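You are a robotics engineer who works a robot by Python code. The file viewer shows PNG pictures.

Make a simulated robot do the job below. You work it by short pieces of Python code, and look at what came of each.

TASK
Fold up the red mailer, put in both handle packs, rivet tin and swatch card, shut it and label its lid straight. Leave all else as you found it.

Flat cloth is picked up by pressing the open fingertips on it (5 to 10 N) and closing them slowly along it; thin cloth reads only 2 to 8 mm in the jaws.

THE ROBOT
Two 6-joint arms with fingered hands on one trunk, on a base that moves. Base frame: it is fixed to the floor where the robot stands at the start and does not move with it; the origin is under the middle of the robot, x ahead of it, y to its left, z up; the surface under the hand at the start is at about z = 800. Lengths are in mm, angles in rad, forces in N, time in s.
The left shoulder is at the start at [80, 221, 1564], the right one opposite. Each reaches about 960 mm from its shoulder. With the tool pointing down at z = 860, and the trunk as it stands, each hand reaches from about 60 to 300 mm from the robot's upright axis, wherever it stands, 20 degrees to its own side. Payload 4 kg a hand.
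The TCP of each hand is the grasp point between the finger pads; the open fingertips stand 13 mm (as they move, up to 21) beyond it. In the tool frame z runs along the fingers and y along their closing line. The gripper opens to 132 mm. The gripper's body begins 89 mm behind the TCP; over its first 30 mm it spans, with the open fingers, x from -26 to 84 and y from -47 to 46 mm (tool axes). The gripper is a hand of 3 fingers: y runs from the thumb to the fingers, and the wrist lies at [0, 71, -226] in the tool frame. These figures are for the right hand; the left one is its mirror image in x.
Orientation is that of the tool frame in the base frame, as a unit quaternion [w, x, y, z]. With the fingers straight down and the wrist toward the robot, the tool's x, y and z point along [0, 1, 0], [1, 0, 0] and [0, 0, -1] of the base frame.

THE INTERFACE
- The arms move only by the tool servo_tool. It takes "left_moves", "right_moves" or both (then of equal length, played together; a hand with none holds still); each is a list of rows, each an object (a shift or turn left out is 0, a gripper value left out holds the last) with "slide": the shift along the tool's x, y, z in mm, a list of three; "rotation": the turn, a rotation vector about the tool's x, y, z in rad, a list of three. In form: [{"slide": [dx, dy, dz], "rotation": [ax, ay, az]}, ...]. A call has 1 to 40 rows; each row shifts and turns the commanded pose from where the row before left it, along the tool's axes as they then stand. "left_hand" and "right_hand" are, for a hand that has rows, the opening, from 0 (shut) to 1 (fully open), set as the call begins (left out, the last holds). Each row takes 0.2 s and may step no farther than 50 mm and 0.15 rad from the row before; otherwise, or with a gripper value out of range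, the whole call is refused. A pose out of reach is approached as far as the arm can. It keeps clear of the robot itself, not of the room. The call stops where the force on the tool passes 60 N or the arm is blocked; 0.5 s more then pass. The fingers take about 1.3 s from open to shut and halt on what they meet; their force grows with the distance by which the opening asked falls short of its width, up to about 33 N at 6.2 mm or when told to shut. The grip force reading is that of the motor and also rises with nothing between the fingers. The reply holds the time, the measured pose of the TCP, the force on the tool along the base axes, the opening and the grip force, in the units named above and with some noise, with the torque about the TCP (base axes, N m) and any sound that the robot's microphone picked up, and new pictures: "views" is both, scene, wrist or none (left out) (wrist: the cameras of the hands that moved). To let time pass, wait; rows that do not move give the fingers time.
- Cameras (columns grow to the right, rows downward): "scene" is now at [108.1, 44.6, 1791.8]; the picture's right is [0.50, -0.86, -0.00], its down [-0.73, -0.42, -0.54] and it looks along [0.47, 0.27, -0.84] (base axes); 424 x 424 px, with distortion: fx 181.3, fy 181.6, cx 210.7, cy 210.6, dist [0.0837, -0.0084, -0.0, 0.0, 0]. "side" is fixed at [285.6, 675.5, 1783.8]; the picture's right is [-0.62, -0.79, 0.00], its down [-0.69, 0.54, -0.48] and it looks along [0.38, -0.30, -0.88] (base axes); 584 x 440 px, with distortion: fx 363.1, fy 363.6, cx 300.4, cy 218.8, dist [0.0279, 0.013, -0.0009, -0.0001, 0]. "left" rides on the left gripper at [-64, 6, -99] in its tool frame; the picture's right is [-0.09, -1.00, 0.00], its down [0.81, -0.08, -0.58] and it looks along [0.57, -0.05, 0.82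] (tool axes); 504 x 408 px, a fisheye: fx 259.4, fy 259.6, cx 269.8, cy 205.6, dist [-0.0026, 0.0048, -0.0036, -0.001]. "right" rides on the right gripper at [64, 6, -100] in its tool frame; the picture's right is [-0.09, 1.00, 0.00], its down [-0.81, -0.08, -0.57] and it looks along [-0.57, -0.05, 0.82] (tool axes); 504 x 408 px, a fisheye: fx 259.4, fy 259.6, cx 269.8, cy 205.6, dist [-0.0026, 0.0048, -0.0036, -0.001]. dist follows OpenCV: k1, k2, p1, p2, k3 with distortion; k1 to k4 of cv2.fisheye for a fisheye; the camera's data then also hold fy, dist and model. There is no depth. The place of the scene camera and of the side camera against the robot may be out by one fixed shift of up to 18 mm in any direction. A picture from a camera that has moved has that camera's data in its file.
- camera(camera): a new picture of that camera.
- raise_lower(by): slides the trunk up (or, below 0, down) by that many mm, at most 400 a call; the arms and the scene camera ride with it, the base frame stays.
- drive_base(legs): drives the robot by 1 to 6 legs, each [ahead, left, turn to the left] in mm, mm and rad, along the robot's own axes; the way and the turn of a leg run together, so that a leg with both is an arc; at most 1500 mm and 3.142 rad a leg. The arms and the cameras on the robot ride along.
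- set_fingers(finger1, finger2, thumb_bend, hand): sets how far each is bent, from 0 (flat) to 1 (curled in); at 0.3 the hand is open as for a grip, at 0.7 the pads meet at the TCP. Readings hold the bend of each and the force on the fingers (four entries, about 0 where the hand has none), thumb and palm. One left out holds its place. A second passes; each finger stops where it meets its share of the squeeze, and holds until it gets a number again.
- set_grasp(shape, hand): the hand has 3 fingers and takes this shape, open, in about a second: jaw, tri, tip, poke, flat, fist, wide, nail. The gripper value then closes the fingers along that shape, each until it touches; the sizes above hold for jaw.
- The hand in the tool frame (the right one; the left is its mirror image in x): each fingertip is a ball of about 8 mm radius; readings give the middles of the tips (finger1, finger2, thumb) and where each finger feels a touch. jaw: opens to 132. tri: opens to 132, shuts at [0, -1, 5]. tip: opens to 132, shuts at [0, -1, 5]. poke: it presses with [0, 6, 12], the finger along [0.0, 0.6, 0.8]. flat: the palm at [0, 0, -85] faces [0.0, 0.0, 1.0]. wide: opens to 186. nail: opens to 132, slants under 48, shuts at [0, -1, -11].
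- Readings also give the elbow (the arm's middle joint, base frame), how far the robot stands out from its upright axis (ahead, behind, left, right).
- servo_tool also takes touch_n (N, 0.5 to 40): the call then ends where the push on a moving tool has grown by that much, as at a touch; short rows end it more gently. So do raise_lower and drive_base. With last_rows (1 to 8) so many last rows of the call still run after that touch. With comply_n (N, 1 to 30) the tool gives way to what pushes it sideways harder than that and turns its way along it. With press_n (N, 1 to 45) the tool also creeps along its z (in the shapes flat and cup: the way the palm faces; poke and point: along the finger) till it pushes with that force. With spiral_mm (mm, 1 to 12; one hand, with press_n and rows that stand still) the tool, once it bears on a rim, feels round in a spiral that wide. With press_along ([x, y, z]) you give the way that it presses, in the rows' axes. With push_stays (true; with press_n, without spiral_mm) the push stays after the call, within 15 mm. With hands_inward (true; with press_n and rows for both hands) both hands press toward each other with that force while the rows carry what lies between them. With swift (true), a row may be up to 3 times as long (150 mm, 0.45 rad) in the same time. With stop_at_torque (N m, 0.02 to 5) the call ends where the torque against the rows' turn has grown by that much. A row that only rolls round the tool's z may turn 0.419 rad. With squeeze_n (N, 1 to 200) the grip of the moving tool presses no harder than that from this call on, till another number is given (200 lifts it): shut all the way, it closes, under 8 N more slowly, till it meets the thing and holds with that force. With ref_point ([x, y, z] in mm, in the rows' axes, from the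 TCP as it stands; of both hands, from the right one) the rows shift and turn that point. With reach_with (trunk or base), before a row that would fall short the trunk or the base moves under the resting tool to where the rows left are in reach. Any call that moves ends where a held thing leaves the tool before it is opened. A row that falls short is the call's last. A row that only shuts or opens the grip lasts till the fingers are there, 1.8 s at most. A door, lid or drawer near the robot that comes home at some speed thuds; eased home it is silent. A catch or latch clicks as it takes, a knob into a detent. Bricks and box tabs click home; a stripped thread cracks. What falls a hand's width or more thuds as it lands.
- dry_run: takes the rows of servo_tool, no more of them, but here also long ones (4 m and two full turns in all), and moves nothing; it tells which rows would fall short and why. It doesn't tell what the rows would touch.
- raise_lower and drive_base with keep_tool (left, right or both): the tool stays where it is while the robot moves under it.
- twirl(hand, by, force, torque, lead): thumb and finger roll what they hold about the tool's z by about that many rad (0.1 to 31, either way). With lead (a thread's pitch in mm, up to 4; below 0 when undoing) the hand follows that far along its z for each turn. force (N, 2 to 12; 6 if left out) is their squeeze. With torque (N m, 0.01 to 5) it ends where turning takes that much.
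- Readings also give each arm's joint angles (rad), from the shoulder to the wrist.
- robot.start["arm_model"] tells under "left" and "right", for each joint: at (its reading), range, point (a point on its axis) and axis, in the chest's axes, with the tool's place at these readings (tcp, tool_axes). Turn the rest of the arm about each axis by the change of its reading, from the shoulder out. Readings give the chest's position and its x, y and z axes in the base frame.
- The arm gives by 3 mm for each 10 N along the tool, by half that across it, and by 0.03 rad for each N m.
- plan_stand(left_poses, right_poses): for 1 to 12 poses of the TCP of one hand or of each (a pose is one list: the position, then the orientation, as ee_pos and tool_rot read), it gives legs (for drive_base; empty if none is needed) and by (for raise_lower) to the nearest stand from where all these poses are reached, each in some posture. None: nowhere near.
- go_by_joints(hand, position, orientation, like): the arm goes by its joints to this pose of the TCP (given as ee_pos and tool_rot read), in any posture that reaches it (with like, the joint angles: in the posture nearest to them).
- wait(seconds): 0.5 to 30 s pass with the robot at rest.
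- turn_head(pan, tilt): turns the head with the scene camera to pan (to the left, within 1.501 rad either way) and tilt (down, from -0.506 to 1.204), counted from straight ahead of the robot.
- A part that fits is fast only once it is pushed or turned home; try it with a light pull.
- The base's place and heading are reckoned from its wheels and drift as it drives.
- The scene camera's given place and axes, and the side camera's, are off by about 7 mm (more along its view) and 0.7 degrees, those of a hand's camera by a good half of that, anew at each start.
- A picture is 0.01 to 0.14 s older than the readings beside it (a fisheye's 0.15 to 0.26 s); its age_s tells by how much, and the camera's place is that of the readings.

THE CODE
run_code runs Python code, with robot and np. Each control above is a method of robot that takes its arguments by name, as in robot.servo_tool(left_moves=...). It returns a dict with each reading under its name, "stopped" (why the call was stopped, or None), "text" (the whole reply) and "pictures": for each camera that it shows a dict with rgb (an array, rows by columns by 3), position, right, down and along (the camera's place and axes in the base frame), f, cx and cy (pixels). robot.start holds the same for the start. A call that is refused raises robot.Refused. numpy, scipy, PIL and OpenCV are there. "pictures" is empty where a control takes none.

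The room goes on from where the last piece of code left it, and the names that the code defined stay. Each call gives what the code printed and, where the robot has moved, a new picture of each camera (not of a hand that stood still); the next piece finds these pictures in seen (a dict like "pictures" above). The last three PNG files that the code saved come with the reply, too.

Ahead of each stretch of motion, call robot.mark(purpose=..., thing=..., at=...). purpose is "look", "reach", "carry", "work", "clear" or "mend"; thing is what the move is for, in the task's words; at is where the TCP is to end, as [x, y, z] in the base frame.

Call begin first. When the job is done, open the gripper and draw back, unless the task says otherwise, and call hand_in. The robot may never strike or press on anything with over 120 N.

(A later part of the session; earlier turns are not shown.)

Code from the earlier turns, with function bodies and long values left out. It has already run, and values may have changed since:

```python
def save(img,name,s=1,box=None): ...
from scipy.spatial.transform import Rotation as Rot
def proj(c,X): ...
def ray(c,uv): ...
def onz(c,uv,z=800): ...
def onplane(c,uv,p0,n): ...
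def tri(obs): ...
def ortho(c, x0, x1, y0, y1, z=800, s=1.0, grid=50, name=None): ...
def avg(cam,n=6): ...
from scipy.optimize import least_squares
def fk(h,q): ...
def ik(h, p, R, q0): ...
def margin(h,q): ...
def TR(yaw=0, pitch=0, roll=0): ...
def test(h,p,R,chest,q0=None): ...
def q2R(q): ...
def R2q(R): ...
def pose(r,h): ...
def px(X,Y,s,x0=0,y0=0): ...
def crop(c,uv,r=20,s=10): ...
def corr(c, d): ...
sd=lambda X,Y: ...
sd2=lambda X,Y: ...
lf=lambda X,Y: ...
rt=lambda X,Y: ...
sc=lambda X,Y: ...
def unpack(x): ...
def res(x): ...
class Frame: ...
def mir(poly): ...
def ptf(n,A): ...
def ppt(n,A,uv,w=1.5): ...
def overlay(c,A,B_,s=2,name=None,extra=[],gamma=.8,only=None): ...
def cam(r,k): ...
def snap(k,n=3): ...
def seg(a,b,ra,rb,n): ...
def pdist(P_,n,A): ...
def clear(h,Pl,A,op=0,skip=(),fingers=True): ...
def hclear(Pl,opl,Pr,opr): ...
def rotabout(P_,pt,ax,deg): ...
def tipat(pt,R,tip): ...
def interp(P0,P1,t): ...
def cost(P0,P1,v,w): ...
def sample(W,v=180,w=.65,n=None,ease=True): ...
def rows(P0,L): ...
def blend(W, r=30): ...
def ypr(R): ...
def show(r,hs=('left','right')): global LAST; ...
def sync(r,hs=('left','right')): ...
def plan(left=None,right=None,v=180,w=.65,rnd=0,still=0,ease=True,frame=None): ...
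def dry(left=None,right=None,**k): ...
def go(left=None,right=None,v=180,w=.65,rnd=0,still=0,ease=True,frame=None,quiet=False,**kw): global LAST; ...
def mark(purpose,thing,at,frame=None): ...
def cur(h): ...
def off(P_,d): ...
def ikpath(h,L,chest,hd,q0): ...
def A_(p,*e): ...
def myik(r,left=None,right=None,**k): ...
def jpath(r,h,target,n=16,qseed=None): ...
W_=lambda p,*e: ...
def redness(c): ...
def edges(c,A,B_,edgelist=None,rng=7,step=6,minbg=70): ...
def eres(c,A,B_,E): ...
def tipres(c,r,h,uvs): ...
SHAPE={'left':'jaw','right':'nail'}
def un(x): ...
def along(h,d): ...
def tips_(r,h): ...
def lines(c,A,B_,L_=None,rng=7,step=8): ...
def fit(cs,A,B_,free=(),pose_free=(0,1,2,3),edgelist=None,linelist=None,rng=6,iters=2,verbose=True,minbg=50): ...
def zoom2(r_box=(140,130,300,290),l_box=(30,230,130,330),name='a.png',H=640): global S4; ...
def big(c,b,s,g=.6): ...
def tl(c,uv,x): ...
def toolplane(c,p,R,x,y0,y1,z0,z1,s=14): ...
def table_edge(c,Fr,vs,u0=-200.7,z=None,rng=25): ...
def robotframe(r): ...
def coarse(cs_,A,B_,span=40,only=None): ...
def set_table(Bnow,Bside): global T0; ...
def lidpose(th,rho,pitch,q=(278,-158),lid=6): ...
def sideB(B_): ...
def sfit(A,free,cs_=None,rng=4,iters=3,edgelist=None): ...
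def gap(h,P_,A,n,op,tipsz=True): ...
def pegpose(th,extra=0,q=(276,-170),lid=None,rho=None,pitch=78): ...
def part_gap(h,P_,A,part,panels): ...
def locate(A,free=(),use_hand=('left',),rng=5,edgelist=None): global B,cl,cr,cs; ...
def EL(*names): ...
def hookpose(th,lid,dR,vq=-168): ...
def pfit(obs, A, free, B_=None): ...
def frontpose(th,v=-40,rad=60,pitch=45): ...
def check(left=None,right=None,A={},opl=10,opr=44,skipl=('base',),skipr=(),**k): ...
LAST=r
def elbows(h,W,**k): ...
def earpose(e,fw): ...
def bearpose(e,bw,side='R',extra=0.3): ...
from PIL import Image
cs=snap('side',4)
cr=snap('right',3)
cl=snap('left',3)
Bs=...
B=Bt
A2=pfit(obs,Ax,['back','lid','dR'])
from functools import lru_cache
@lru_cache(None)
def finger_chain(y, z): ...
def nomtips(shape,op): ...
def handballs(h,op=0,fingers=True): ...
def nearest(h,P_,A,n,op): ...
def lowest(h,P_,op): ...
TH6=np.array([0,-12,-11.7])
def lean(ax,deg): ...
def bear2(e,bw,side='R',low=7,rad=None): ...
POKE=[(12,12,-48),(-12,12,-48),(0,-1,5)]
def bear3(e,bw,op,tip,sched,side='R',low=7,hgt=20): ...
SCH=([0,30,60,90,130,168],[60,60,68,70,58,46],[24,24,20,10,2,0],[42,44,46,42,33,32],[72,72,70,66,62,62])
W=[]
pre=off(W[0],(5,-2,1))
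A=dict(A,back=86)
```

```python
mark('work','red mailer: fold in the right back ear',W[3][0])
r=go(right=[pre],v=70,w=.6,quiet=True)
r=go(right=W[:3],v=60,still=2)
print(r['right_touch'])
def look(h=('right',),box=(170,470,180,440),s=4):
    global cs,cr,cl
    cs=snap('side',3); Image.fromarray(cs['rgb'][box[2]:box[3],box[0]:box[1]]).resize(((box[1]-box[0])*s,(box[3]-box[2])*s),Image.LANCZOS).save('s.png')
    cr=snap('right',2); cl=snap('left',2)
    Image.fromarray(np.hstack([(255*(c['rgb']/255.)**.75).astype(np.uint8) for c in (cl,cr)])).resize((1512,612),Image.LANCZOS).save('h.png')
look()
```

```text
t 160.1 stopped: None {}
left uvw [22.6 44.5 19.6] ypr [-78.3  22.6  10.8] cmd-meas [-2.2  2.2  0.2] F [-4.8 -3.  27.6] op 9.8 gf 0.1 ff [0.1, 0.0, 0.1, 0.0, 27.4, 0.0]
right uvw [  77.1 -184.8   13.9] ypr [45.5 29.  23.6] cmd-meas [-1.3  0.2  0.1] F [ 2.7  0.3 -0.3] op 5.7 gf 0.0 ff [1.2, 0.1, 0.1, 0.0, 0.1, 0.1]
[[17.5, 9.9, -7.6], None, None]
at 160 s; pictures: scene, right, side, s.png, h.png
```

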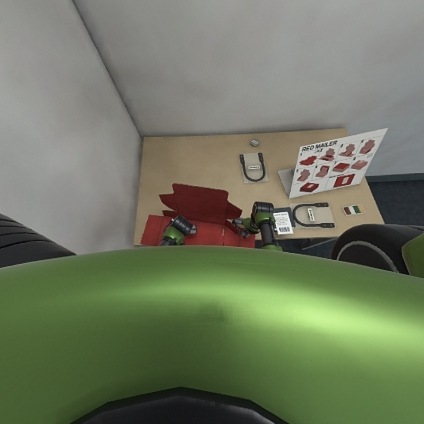

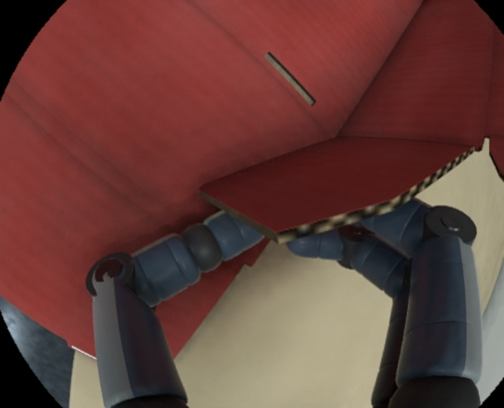

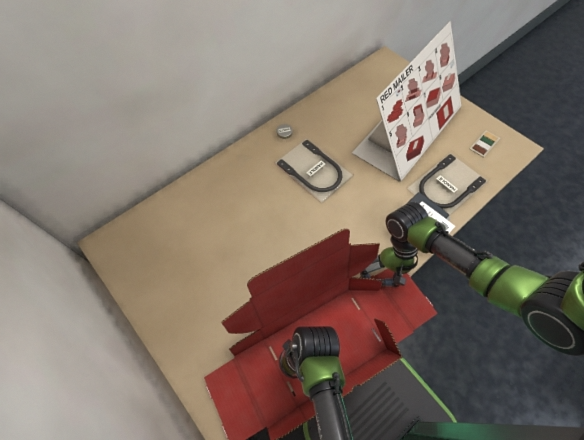

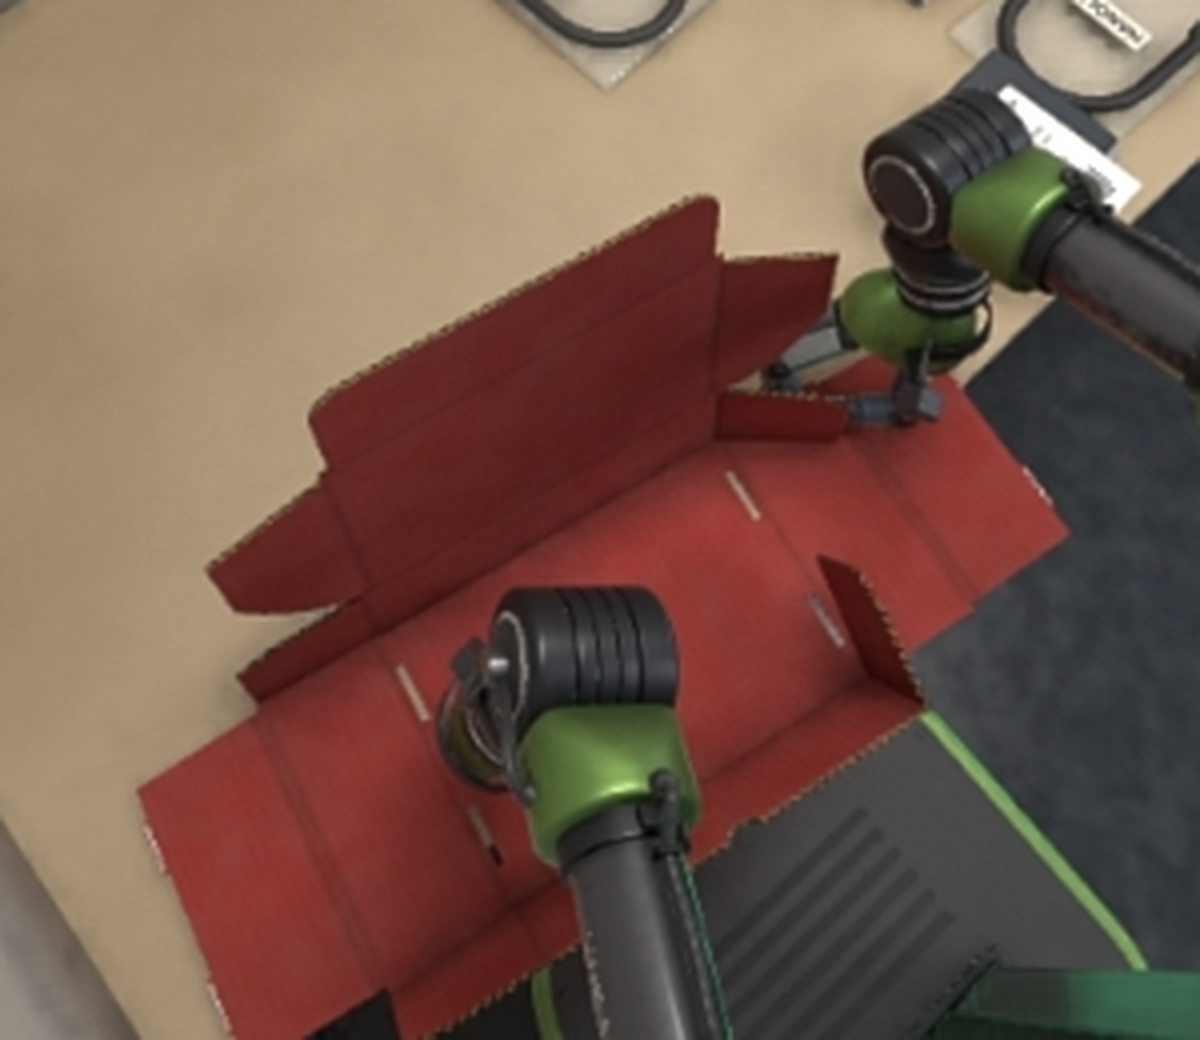

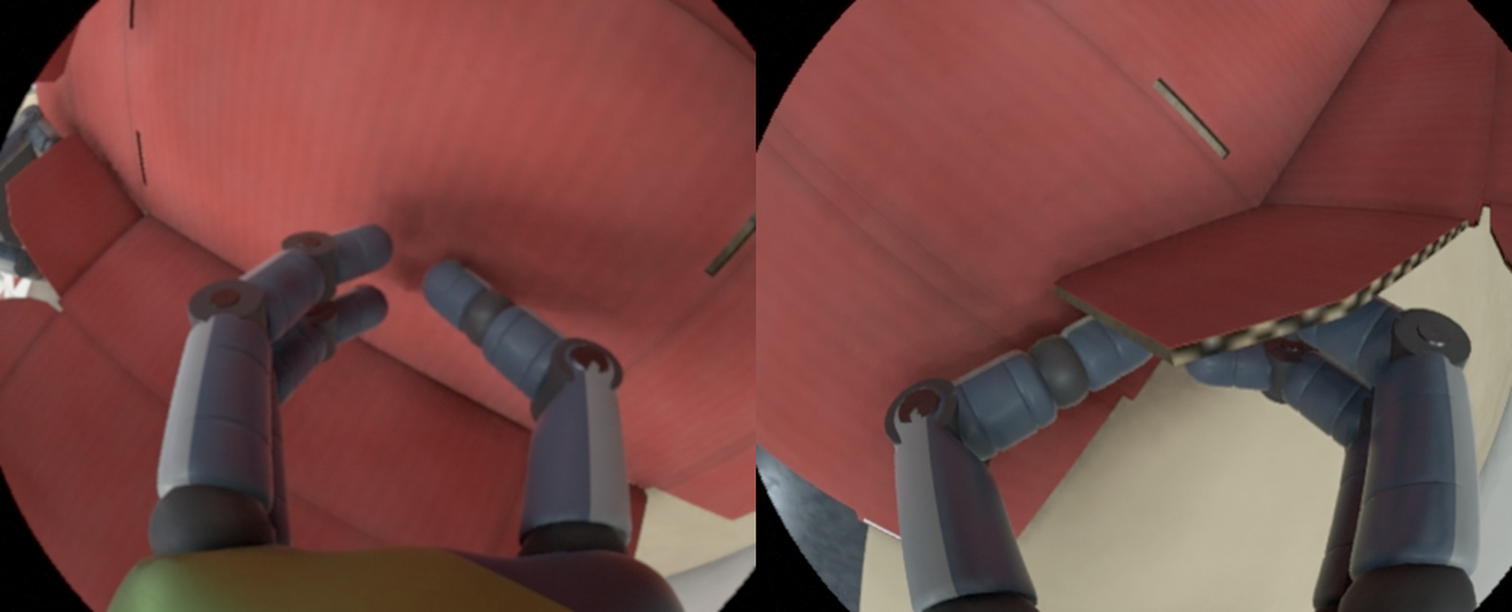

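```python
SCH=([0,30,60,90,130,168],[60,60,68,72,68,54],[24,24,20,10,2,0],[42,44,46,44,38,36],[72,72,70,66,62,60])
W=[]
for e in (45,60,75,90,110,130,150,168):
    P_,Ae=bear3(e,np.interp(e,[0,30,90,168],[84,86,84,78]),6,TH6,SCH,low=np.interp(e,[60,90,130],[8,14,30])); W.append(P_)
    print(e,P_[0].round(0),ypr(P_[1]).round(0),nearest('right',P_,Ae,'ebR',6)[1:],lowest('right',P_,6),clear('right',P_,Ae,6,skip=('ebR','base','outR','strR','inR')),hclear(cur('left'),10,P_,6)[0])
mark('work','red mailer: fold in the right back ear',W[-1][0])
r=go(right=W[:5],v=75,still=1)
print(r['right_touch']); look()
```

```text
45 [  64. -179.   16.] [49. 33. 24.] ('f1d', array([ 121., -185.,   -7.])) (8.0, 'thm') [(16, 'f1p', 'dR'), (31, 'f1p', 'back')] 179
60 [  51. -172.   18.] [53. 36. 23.] ('f1m', array([ 139., -182.,   -9.])) (8.0, 'thm') [(20, 'f1p', 'dR'), (33, 'f2p', 'back')] 169
75 [  41. -163.   22.] [58. 38. 18.] ('f1m', array([ 158., -186.,   -9.])) (11.0, 'thm') [(16, 'f2p', 'dR'), (30, 'f2p', 'back')] 156
90 [  32. -149.   26.] [64. 40. 12.] ('f1m', array([ 160., -196.,   -9.])) (14.0, 'thm') [(23, 'wrist', 'dR'), (28, 'f1d', 'efR')] 140
110 [  27. -125.   32.] [65. 39.  7.] ('f2m', array([ 164., -183.,   -9.])) (22.0, 'thm') [(20, 'cam', 'efR'), (28, 'wrist', 'dR')] 112
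130 [  30. -101.   39.] [67. 37.  2.] ('f2m', array([ 161., -193.,   -9.])) (30.0, 'thm') [(15, 'thm', 'efR'), (32, 'cam', 'dR')] 87
150 [ 45. -78.  39.] [60. 36.  1.] ('f2m', array([ 154., -196.,   -9.])) (30.0, 'thm') [(13, 'thp', 'efR'), (31, 'f2m', 'back')] 68
168 [ 64. -63.  39.] [54. 36.  0.] ('f2m', array([ 157., -200.,   -9.])) (30.0, 'thm') [(14, 'f2m', 'back'), (15, 'f2m', 'lid')] 58
t 162.0 stopped: None {}
left uvw [22.5 44.4 19.6] ypr [-78.3  22.6  10.9] cmd-meas [-2.1  2.2  0.2] F [-3.9 -4.3 26.7] op 9.7 gf 0.0 ff [0.0, 0.0, 0.0, 0.0, 27.0, 0.0]
right uvw [  25.6 -124.8   33.8] ypr [65.6 38.6  7. ] cmd-meas [ 1.   0.1 -1.4] F [ 0.5 -1.7  0.7] op 5.8 gf 0.0 ff [0.0, 0.8, 0.0, 0.0, 0.0, 0.1]
[None, [-12.1, 38.6, -9.7], None]
at 162 s; pictures: scene, right, side, s.png, h.png
```

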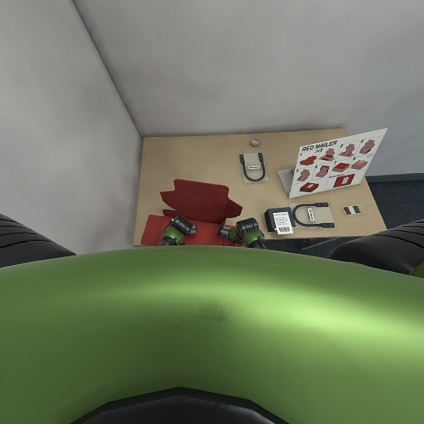

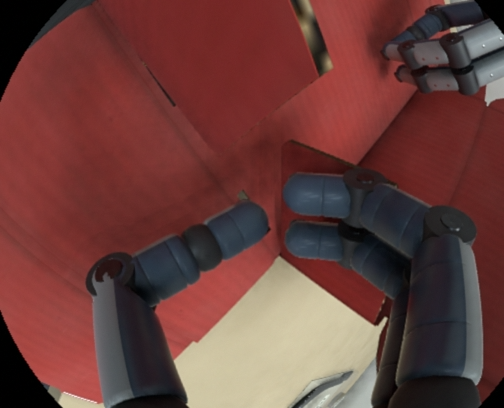

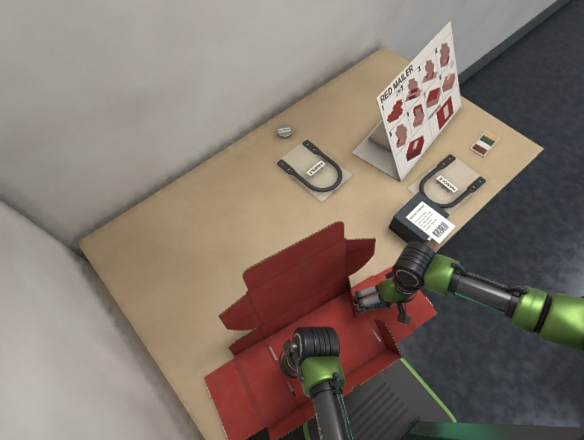

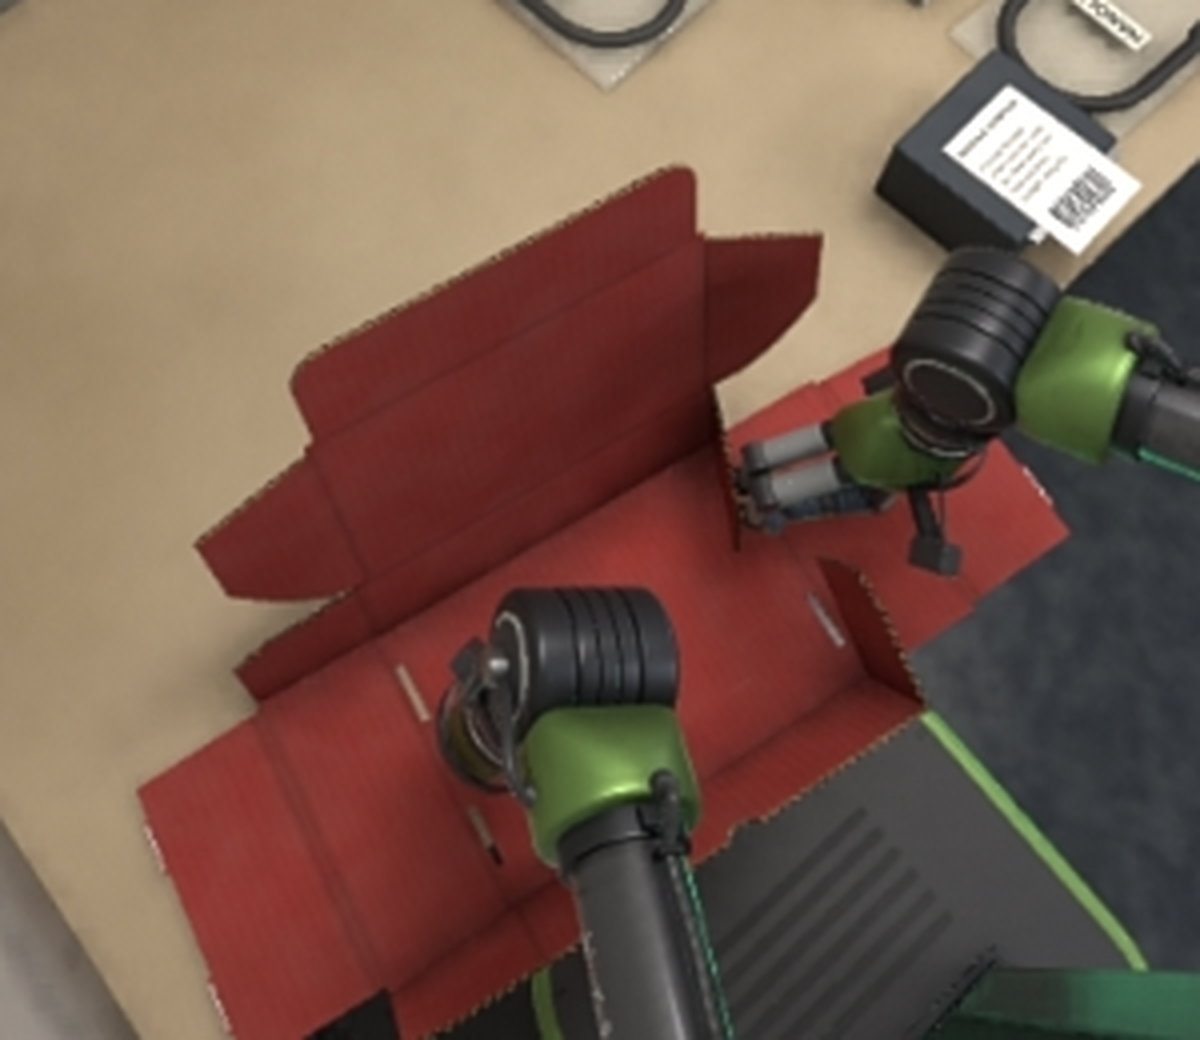

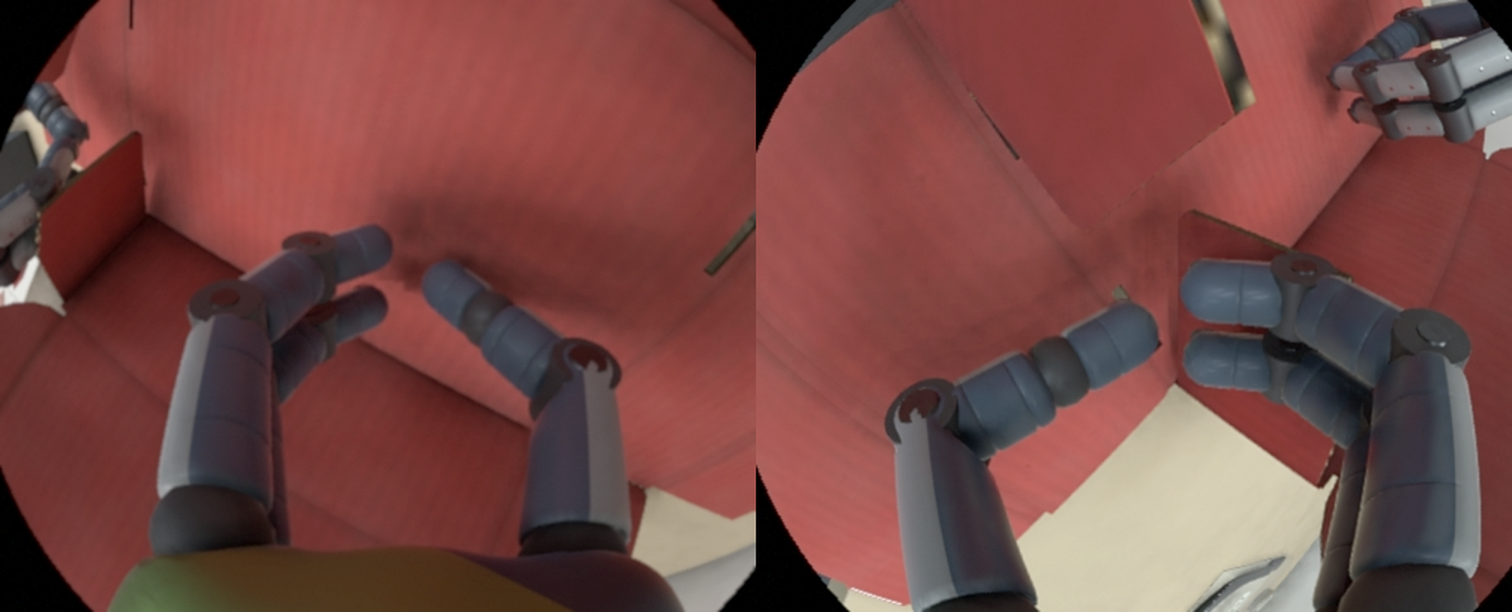

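```python
Wl=W[5:-1]+[off(W[-1],(8,0,0))]
r=go(right=Wl,v=75,still=2)
print(r['right_touch']); look()
```

```text
t 164.0 stopped: None {}
left uvw [22.2 42.6 20. ] ypr [-78.3  22.6  10.8] cmd-meas [-1.8  4.1 -0.2] F [-3.2 -4.5 24.8] op 11.0 gf 0.0 ff [0.0, 0.1, 0.0, 0.0, 24.7, 0.0]
right uvw [ 72.3 -63.   39.3] ypr [53.8 35.8  0.2] cmd-meas [ 0.2  0.2 -0.7] F [-0.4 -1.1  0.2] op 5.8 gf 0.1 ff [0.0, 0.5, 0.0, 0.1, 0.0, 0.1]
[None, [-14.0, 35.0, -7.8], None]
at 164 s; pictures: scene, right, side, s.png, h.png
```

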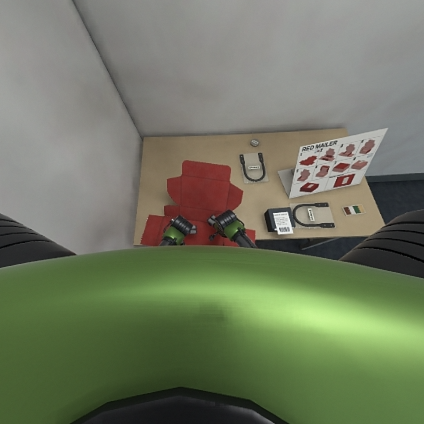

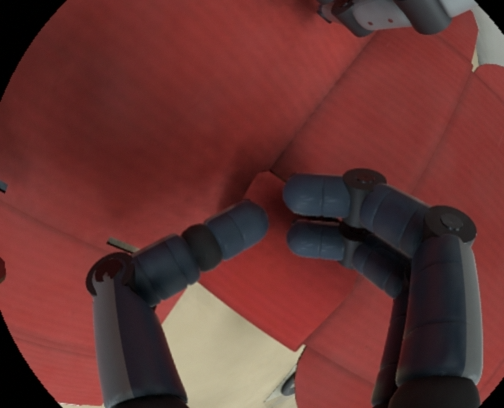

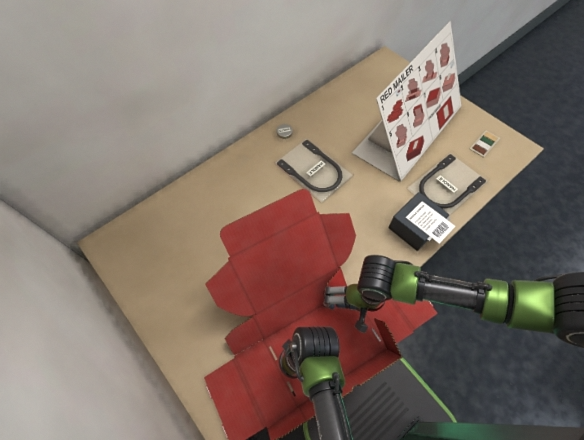

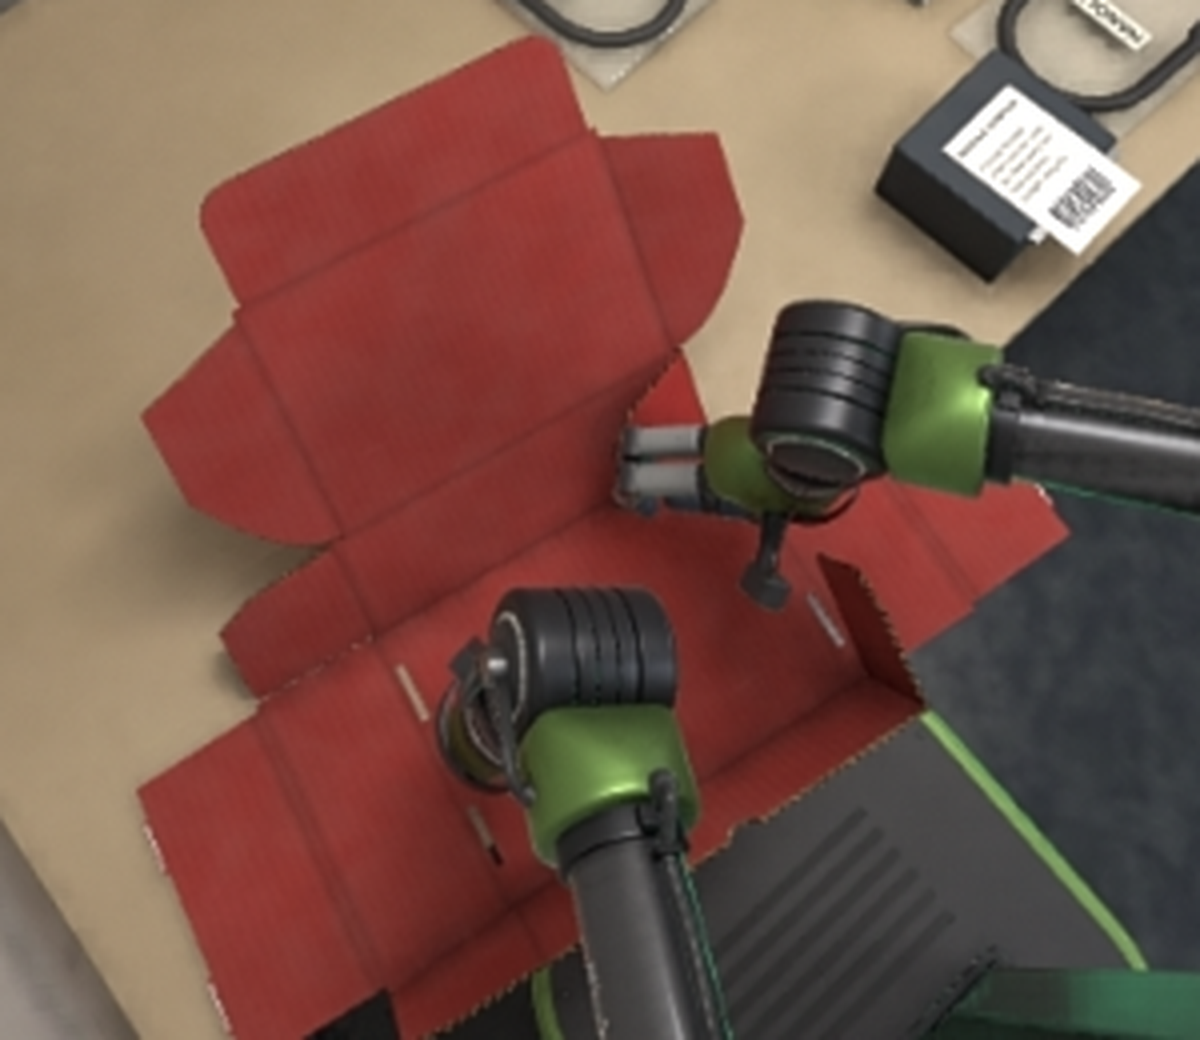

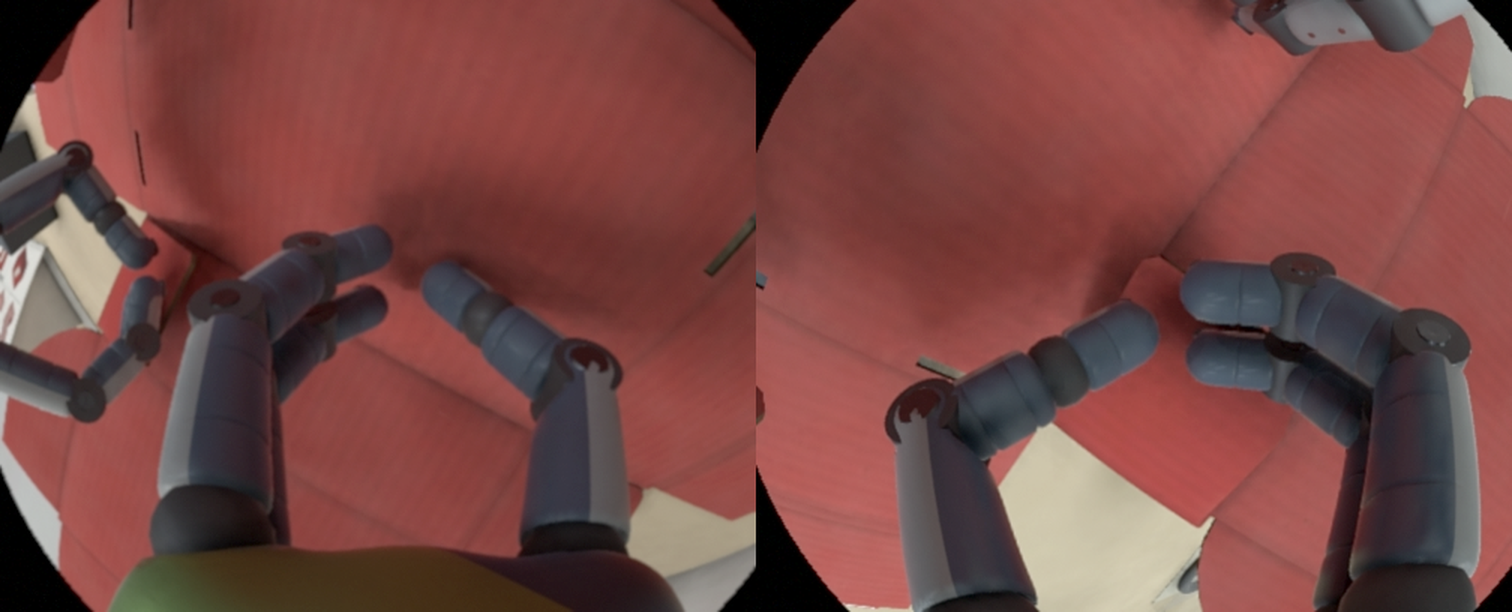

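```python
Ax=dict(A,back=55,lid=0,ebR=160)
obs=[(cr,B,'ebR',(92,-213.5),(268,171)),(cr,B,'ebR',(166,-129),(300,349)),(cl,B,'ebR',(92,-213.5),(195/1.5,255/1.5)),(cs,Bs,'dL',(311.5,192.5),(170+142/4,180+415/4)),(cs,Bs,'dR',(311.5,-192.5),(170+717/4,180+135/4)),(cs,Bs,'tuck',(414,112),(170+206/4,180+195/4)),(cs,Bs,'tuck',(414,-112),(170+548/4,180+38/4)),(cs,Bs,'ebL',(151,213.5),(170+220/4,180+635/4))]
A2=pfit(obs,Ax,['back','lid','dR','ebR'])
overlay(cr,A2,B,s=2,name='r.png')
```

```text
{'back': 46.2, 'lid': 6.4, 'dR': 15.3, 'front': np.float64(67.82720994230158), 'efR': np.float64(82.50204296169919), 'ebR': 156.9} [ -5.7  -4.  -15.4  -3.1   0.1   4.6   0.4  -1.5   0.7  -0.5  -0.6   0.7   1.2  -1.4  -0.2  -2. ]
at 164 s; pictures: r.png
```

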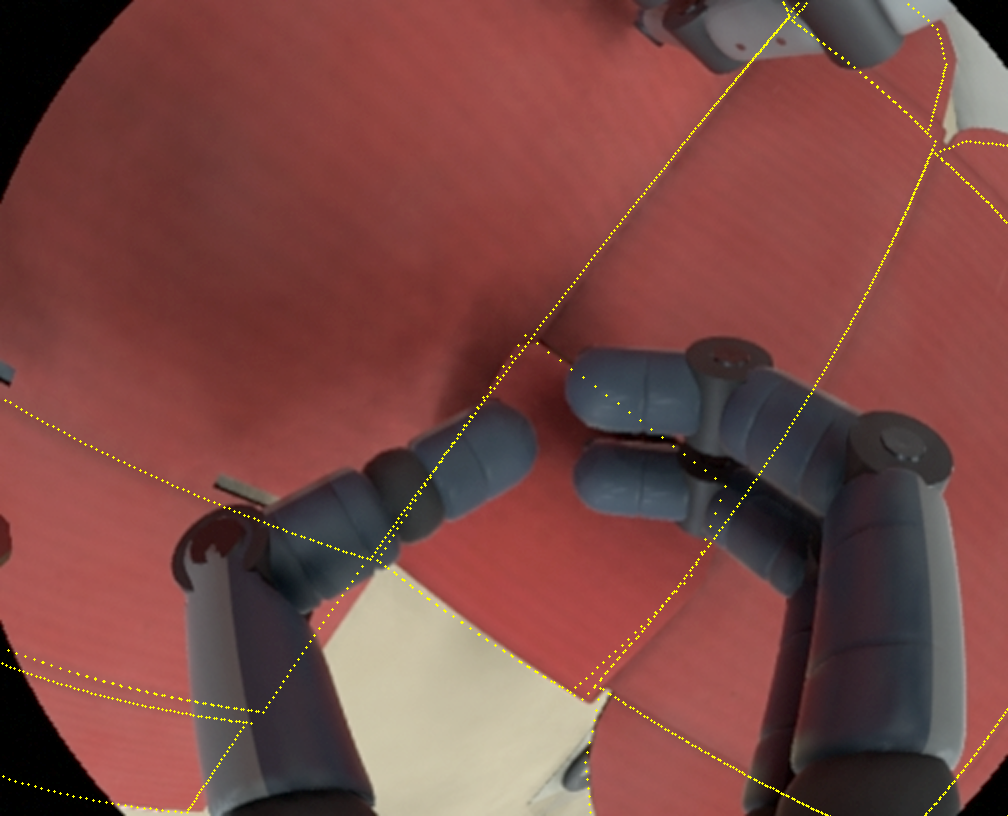

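```python
A=dict(A,back=76,lid=6,dR=16,ebR=85,efR=83,front=68)
U0=-8
def wallA(c1,c23,side='R',base=None):
    A2=dict(base or A); A2['out'+side]=c1; A2['str'+side]=c23/2; A2['in'+side]=c23/2; return A2
def pinchpose(c1,c23,pitch,side='R',vq=283,u=None):
    g=-1 if side=='R' else 1; A2=wallA(c1,c23,side)
    return tipat(ppt('in'+side,A2,(U0 if u is None else u,g*vq),0.3),TR(-90*g,pitch),(0,0,5)),A2
FOLD=[(0,0,74),(4,8,60),(7,22,42),(9,40,24),(10,60,8),(11,80,-7),(12,100,-19),(12,115,-25)]
SHAPE['right']='jaw'
Wf=[]
for c1,c23,pit in FOLD:
    P_,Ae=pinchpose(c1,c23,pit); Wf.append(P_)
    print(c1,c23,P_[0].round(0),'rel',pit+c1+c23,clear('right',P_,Ae,2,skip=('inR',)),hclear(cur('left'),10,P_,2)[0])
pre=off(Wf[0],(0,-42,10))
ret=[A_((42,-84,52),60,37,1),A_((22,-125,100),70,40,0),A_((0,-215,125),84,52,0),A_((U0,-325,75),90,68,0),pre]
SHAPE['right']='nail'
check(right=ret,A=A,opr=6,skipr=('ebR',),rnd=30,v=170)
SHAPE['right']='jaw'
print(clear('right',pre,A,132))
myik(LAST,right=ret+Wf,rnd=0,v=170); print(elbows('right',ret+Wf,v=170)[::2])
print(dry(right=ret+Wf,v=200,w=.7))
```

```text
0 0 [  -8. -288.    2.] rel 74 [(16, 'cam', 'disp'), (53, 'f1d', 'strR')] 286
4 8 [  -8. -286.   23.] rel 72 [(17, 'cam', 'disp'), (53, 'f1d', 'strR')] 280
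7 22 [  -8. -278.   48.] rel 71 [(51, 'body', 'disp'), (53, 'f1d', 'strR')] 267
9 40 [  -8. -262.   71.] rel 73 [(53, 'f2d', 'strR'), (61, 'f1d', 'outR')] 233
10 60 [  -8. -239.   86.] rel 78 [(54, 'f1d', 'strR'), (61, 'f1d', 'outR')] 150
11 80 [  -8. -213.   93.] rel 84 [(37, 'f1m', 'efR'), (46, 'f2m', 'ebR')] 65
12 100 [  -8. -187.   91.] rel 93 [(12, 'f1m', 'efR'), (21, 'f2m', 'ebR')] -8
12 115 [  -8. -171.   83.] rel 102 [(2, 'f1m', 'efR'), (9, 'f2m', 'ebR')] -47
R [(20, 'thp', 'efR'), (40, 'thd', 'efR'), (64, 'f1d', 'efR'), (76, 'thp', 'disp'), (56, 'body', 'disp'), (24, 'cam', 'disp')]
hands (65, 'f1p', 'f1m')
right 0.63/5 0.62/5 0.61/5 0.62/5 0.61/1 0.59/1 0.60/5 0.55/5 0.50/5 0.46/5 0.47/6 0.40/6 0.36/6 [1.08, -0.02, 0.0, 0.91, 0.35, -1.39, -2.64]
[(25, 'cam', 'disp'), (69, 'thd', 'inR')]
right 0.63/5 0.62/5 0.61/5 0.63/5 0.60/1 0.59/1 0.58/5 0.52/5 0.47/5 0.43/5 0.44/6 0.37/6 0.42/6 0.52/6 0.64/6 0.72/5 0.72/1 0.66/1 0.63/1 0.60/5 0.45/5 0.28/5 0.12/5 -0.03/5 -0.15/5 -0.24/5 -0.27/5 [-0.9, -0.04, 0.0, 1.33, -0.61, -2.28, -0.66]
[[24, -256, -372], [-34, -276, -357], [-88, -229, -340], [-56, -144, -345], [21, -151, -366], [70, -211, -377], [82, -231, -377], [31, -171, -371], [-25, -152, -356], [-74, -188, -344], [-69, -256, -346], [-15, -282, -361], [47, -253, -375], [91, -203, -376]]
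right hand would fall short: row 6, 7, 8, 9, 10, 18, 19, 20, 21, 22, 23, 24, 25 (row 6: the arm would meet the robot's body; short by 23.0 mm and 0.07 rad; the last pose is in reach with the trunk moved by -650.0 mm; with reach_with the robot looks for a place from which the rows are in reach)
right fingertips at the last pose, as now bent (base frame): [[330.0, 359.0, 891.0], [353.0, 355.0, 890.0], [338.0, 337.0, 902.0]]
at 164 s; pictures: scene, side
```

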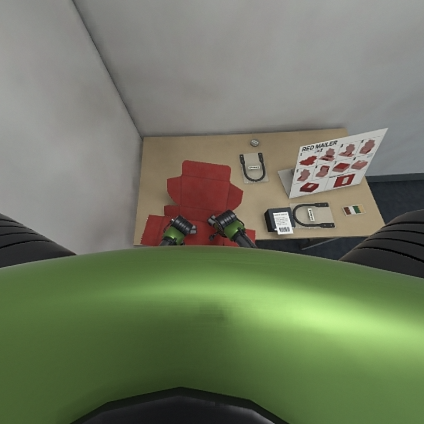

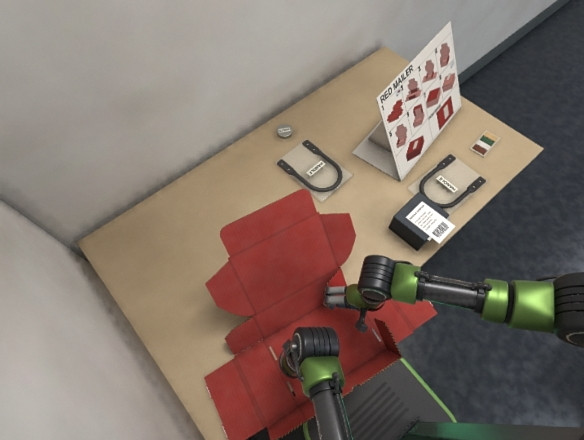

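```python
def thumbtip(op): return np.array([0,-9-op/2,4.])
def sw(s,w,side,u): return np.array([u,(130.5+s)*(-1 if side=='R' else 1),w])
def thumbpose(s,w,pitch,op,side='R',u=None):
    g=-1 if side=='R' else 1
    return tipat(sw(s,w,side,U0 if u is None else u),TR(-90*g,pitch),thumbtip(op))
def rollpose(th,d=55,tw=27,side='R',u=None,ts=10.):
    # thumb on the outer wall, fingertips on the inner wall at direction th
    A2=wallA(90,th-90,side); g=-1 if side=='R' else 1
    f=ppt('in'+side,A2,(0,g*(218+d)),-8.5); s=f[1]*g-130.5
    dv=np.array([ts-s,f[2]-tw]); op=np.hypot(*dv)-17; pit=np.degrees(np.arctan2(dv[1],dv[0]))
    return thumbpose(ts,tw,pit,op,side,u),op,A2
FOLD=[(0,0,72),(4,8,60),(7,22,43),(9,40,27),(10,60,14),(11,80,7),(12,100,4),(12,113,4),(30,88,8),(52,62,12)]
Wf=[pinchpose(*f)[0] for f in FOLD]
pre=off(Wf[0],(0,-42,10))
Wd=[thumbpose(88,110,30,132),thumbpose(92,55,58,132),thumbpose(58,22,72,132),thumbpose(30,30,70,132),thumbpose(10,30,66,132)]
We=[]
for th in (155,170,185,200,215,230,245,260,270):
    P_,op,Ae=rollpose(th); We.append(P_)
    print(th,P_[0].round(0),ypr(P_[1]).round(0),'op %.0f'%op,clear('right',P_,Ae,op,skip=('inR','outR','efR','ebR')),nearest('right',P_,Ae,'inR',op)[:2],nearest('right',P_,Ae,'outR',op)[:2],hclear(cur('left'),10,P_,op)[0])
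def evalstand(h,Wp,x,y,hd,q0,z=1564,fr=None):
    Rz=Rot.from_euler('z',hd,degrees=True).as_matrix(); ch=np.array([x+3,y+1,z]); q=np.array(q0,float); ms=[];eb=[]
    for P_ in Wp:
        p,R=(fr or B).pose(*P_); q,ok=ik(h,Rz.T@(p-ch),Rz.T@R,q); m,j=margin(h,q); ms.append((round(float(m),2) if ok else -9,j))
        e=fk(h,q)[2][3]; eb.append(max(e[0]+30,abs(e[1])-200))
    return min(ms),round(min(eb))
seqR=[cur('right')]+ret[:-1]+[pre]+Wf+Wd+We
qR=LAST['right_joint angles']; qL=LAST['left_joint angles']
for hd in (0,-12):
  for dx in (0,-60,-120):
    print(hd,dx,[(dy,evalstand('right',seqR,73.9+dx,451.8+dy,hd,qR),evalstand('left',[cur('left')],73.9+dx,451.8+dy,hd,qL)) for dy in (0,-80,-160)])
```

```text
155 [  -8. -114.   76.] [90. 57. -0.] op 94 [(18, 'thd', 'base'), (42, 'thm', 'strR')] (0.13349153029777305, 'f1d') (0.5587797785545892, 'thd') 92
170 [  -8. -109.   70.] [90. 50.  0.] op 87 [(17, 'thd', 'base'), (41, 'thm', 'strR')] (0.24386426351770574, 'f1d') (0.6330230191808202, 'thd') 79
185 [  -8. -107.   63.] [90. 42.  0.] op 79 [(17, 'thd', 'base'), (39, 'thm', 'strR')] (0.3232927137201891, 'f1d') (0.6696007431607942, 'thd') 71
200 [  -8. -107.   55.] [90. 34.  0.] op 70 [(17, 'thd', 'base'), (38, 'thm', 'strR')] (0.4566740993429086, 'f1d') (0.7555353644070184, 'thd') 68
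215 [  -8. -108.   48.] [90. 27. -0.] op 59 [(17, 'thd', 'base'), (34, 'thp', 'strR')] (0.4944469411194241, 'f1d') (0.7404096628615608, 'thd') 72
230 [  -8. -111.   41.] [90. 19.  0.] op 47 [(17, 'thd', 'base'), (30, 'thp', 'strR')] (0.6064153315678293, 'f2d') (0.7976707677826713, 'thd') 61
245 [  -8. -116.   36.] [90. 11.  0.] op 34 [(17, 'thd', 'base'), (26, 'thp', 'strR')] (0.800356580787108, 'f2d') (0.9368219165330292, 'thd') 33
260 [  -8. -122.   32.] [90.  3. -0.] op 20 [(17, 'f1d', 'base'), (22, 'thp', 'strR')] (0.8679235388934927, 'f2d') (0.951162697826442, 'thd') 6
270 [  -8. -126.   30.] [90. -2.  0.] op 11 [(14, 'f1d', 'base'), (20, 'thp', 'strR')] (0.9553884303532545, 'f2d') (1.008925726121868, 'thd') -12
0 0 [(0, ((0.05, 5), -39), ((0.71, 5), 56)), (-80, ((-0.04, 5), 7), ((0.77, 1), 30)), (-160, ((-0.08, 5), -24), ((0.79, 1), 12))]
0 -60 [(0, ((0.07, 5), -3), ((0.72, 5), 76)), (-80, ((-0.01, 5), 16), ((0.82, 5), 57)), (-160, ((-0.04, 5), 14), ((0.91, 5), 63))]
0 -120 [(0, ((0.1, 5), 49), ((0.74, 5), 130)), (-80, ((0.03, 5), 42), ((0.82, 5), 116)), (-160, ((-9, 3), 61), ((0.89, 5), 120))]
-12 0 [(0, ((0.05, 5), 9), ((0.71, 1), 51)), (-80, ((-0.03, 5), 26), ((0.66, 1), -9)), (-160, ((-0.05, 5), 16), ((0.71, 1), 6))]
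-12 -60 [(0, ((0.08, 5), 34), ((0.74, 5), 30)), (-80, ((0.02, 5), 46), ((0.81, 1), 17)), (-160, ((-9, 3), 49), ((0.84, 1), 40))]
-12 -120 [(0, ((0.12, 5), 92), ((0.74, 5), 83)), (-80, ((0.07, 5), 90), ((0.84, 5), 72)), (-160, ((-9, 3), 106), ((0.92, 5), 85))]
at 164 s; pictures: none, as the robot has not moved
```

```python
SHAPE['right']='nail'
ret=[A_((42,-84,52),60,37,1),A_((22,-125,100),70,40,0),A_((8,-195,122),80,46,0)]
print(dry(right=ret,rnd=25,v=120).split('\n')[0])
mark('clear','red mailer: right back ear',ret[-1][0])
r=go(right=ret,rnd=25,v=120)
mark('reach','red mailer: right side flap',ret[-1][0])
pl0=pose(r,'left'); pr0=pose(r,'right')
r=robot.drive_base(legs=[[-115,0,0]],keep_tool='both')
print(r['text']); show(r)
look()
```

```text
every row is in reach
t 166.3 stopped: None {}
left uvw [23.5 44.4 20.6] ypr [-78.4  22.6  11. ] cmd-meas [-3.   2.3 -0.8] F [-4.  -3.  26.1] op 9.9 gf 0.0 ff [0.0, 0.0, 0.1, 0.1, 26.2, 0.1]
right uvw [   9.4 -196.8  123.1] ypr [80.  45.7  0.1] cmd-meas [-1.4  1.8 -1.1] F [-0.4  0.   0.9] op 5.3 gf 0.1 ff [0.0, 0.1, 0.1, 0.1, 0.0, 0.0]
time_s: 169.4
left_ee_pos: [403.2, 549.3, 823.4]
left_tool_rot: [0.193, 0.976, 0.04, 0.095]
left_ft_force: [-7.5, -3.4, 26.2]
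left_still pressing with: 26
left_torque: [0.12, 0.21, 0.07]
left_grip_width: 9.0
left_grip_force: 0.0
left_shape: jaw
left_bend: [0.67, 0.67, 0.67]
left_finger forces: [0.1, 0.0, 0.0, 0.0, 26.7, 0.0]
left_fingertips: [[-12.6, 13.6, 4.9], [12.2, 12.9, 4.9], [-0.7, -14.3, 4.1]]
left_touch: [-, -, [-5.2, -14.2, 15.0]]
left_joint angles: [-0.319, -0.051, 0.0, 1.332, -0.358, -1.274, -1.005]
left_elbow: [61.9, 666.9, 1188.7]
right_ee_pos: [351.6, 314.5, 925.7]
right_tool_rot: [0.064, 0.154, 0.908, 0.384]
right_ft_force: [-0.1, -0.3, -0.8]
right_torque: [-0.02, 0.0, 0.01]
right_grip_width: 5.3
right_grip_force: 0.1
right_shape: nail
right_bend: [0.73, 0.73, 0.56]
right_finger forces: [0.0, 0.0, 0.0, 0.0, 0.0, 0.0]
right_fingertips: [[12.0, 11.2, -10.8], [-11.5, 9.6, -10.5], [0.3, -12.0, -11.7]]
right_joint angles: [0.084, -0.271, 0.0, 1.778, 0.098, -1.485, -1.326]
right_elbow: [-20.9, 238.0, 1190.8]
trunk travel left (down, up): [-817.0, 23.0]
robot x, y, heading: [-36.5, 454.4, -0.001]
stands out: [464.0, 290.0, 310.0, 300.0]
chest position: [-39.4, 451.0, 1564.9]
chest axes: [[1.0, 0.0004, 0.0015], [-0.0004, 1.0, 0.0009], [-0.0015, -0.0009, 1.0]]
head pan, tilt: [0.0, 1.201]
t 169.4 stopped: None {}
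left uvw [22.7 42.6 20.8] ypr [-78.3  22.6  10.6] cmd-meas [-2.3  4.1 -1. ] F [-6.9 -4.5 26.2] op 9.0 gf 0.0 ff [0.1, 0.0, 0.0, 0.0, 26.7, 0.0]
right uvw [   8.9 -197.5  123.1] ypr [79.8 45.8  0.2] cmd-meas [-0.9  2.5 -1.1] F [-0.1 -0.3 -0.8] op 5.3 gf 0.1 ff [0.0, 0.0, 0.0, 0.0, 0.0, 0.0]
at 169 s; pictures: scene, right, side, s.png, h.png
```

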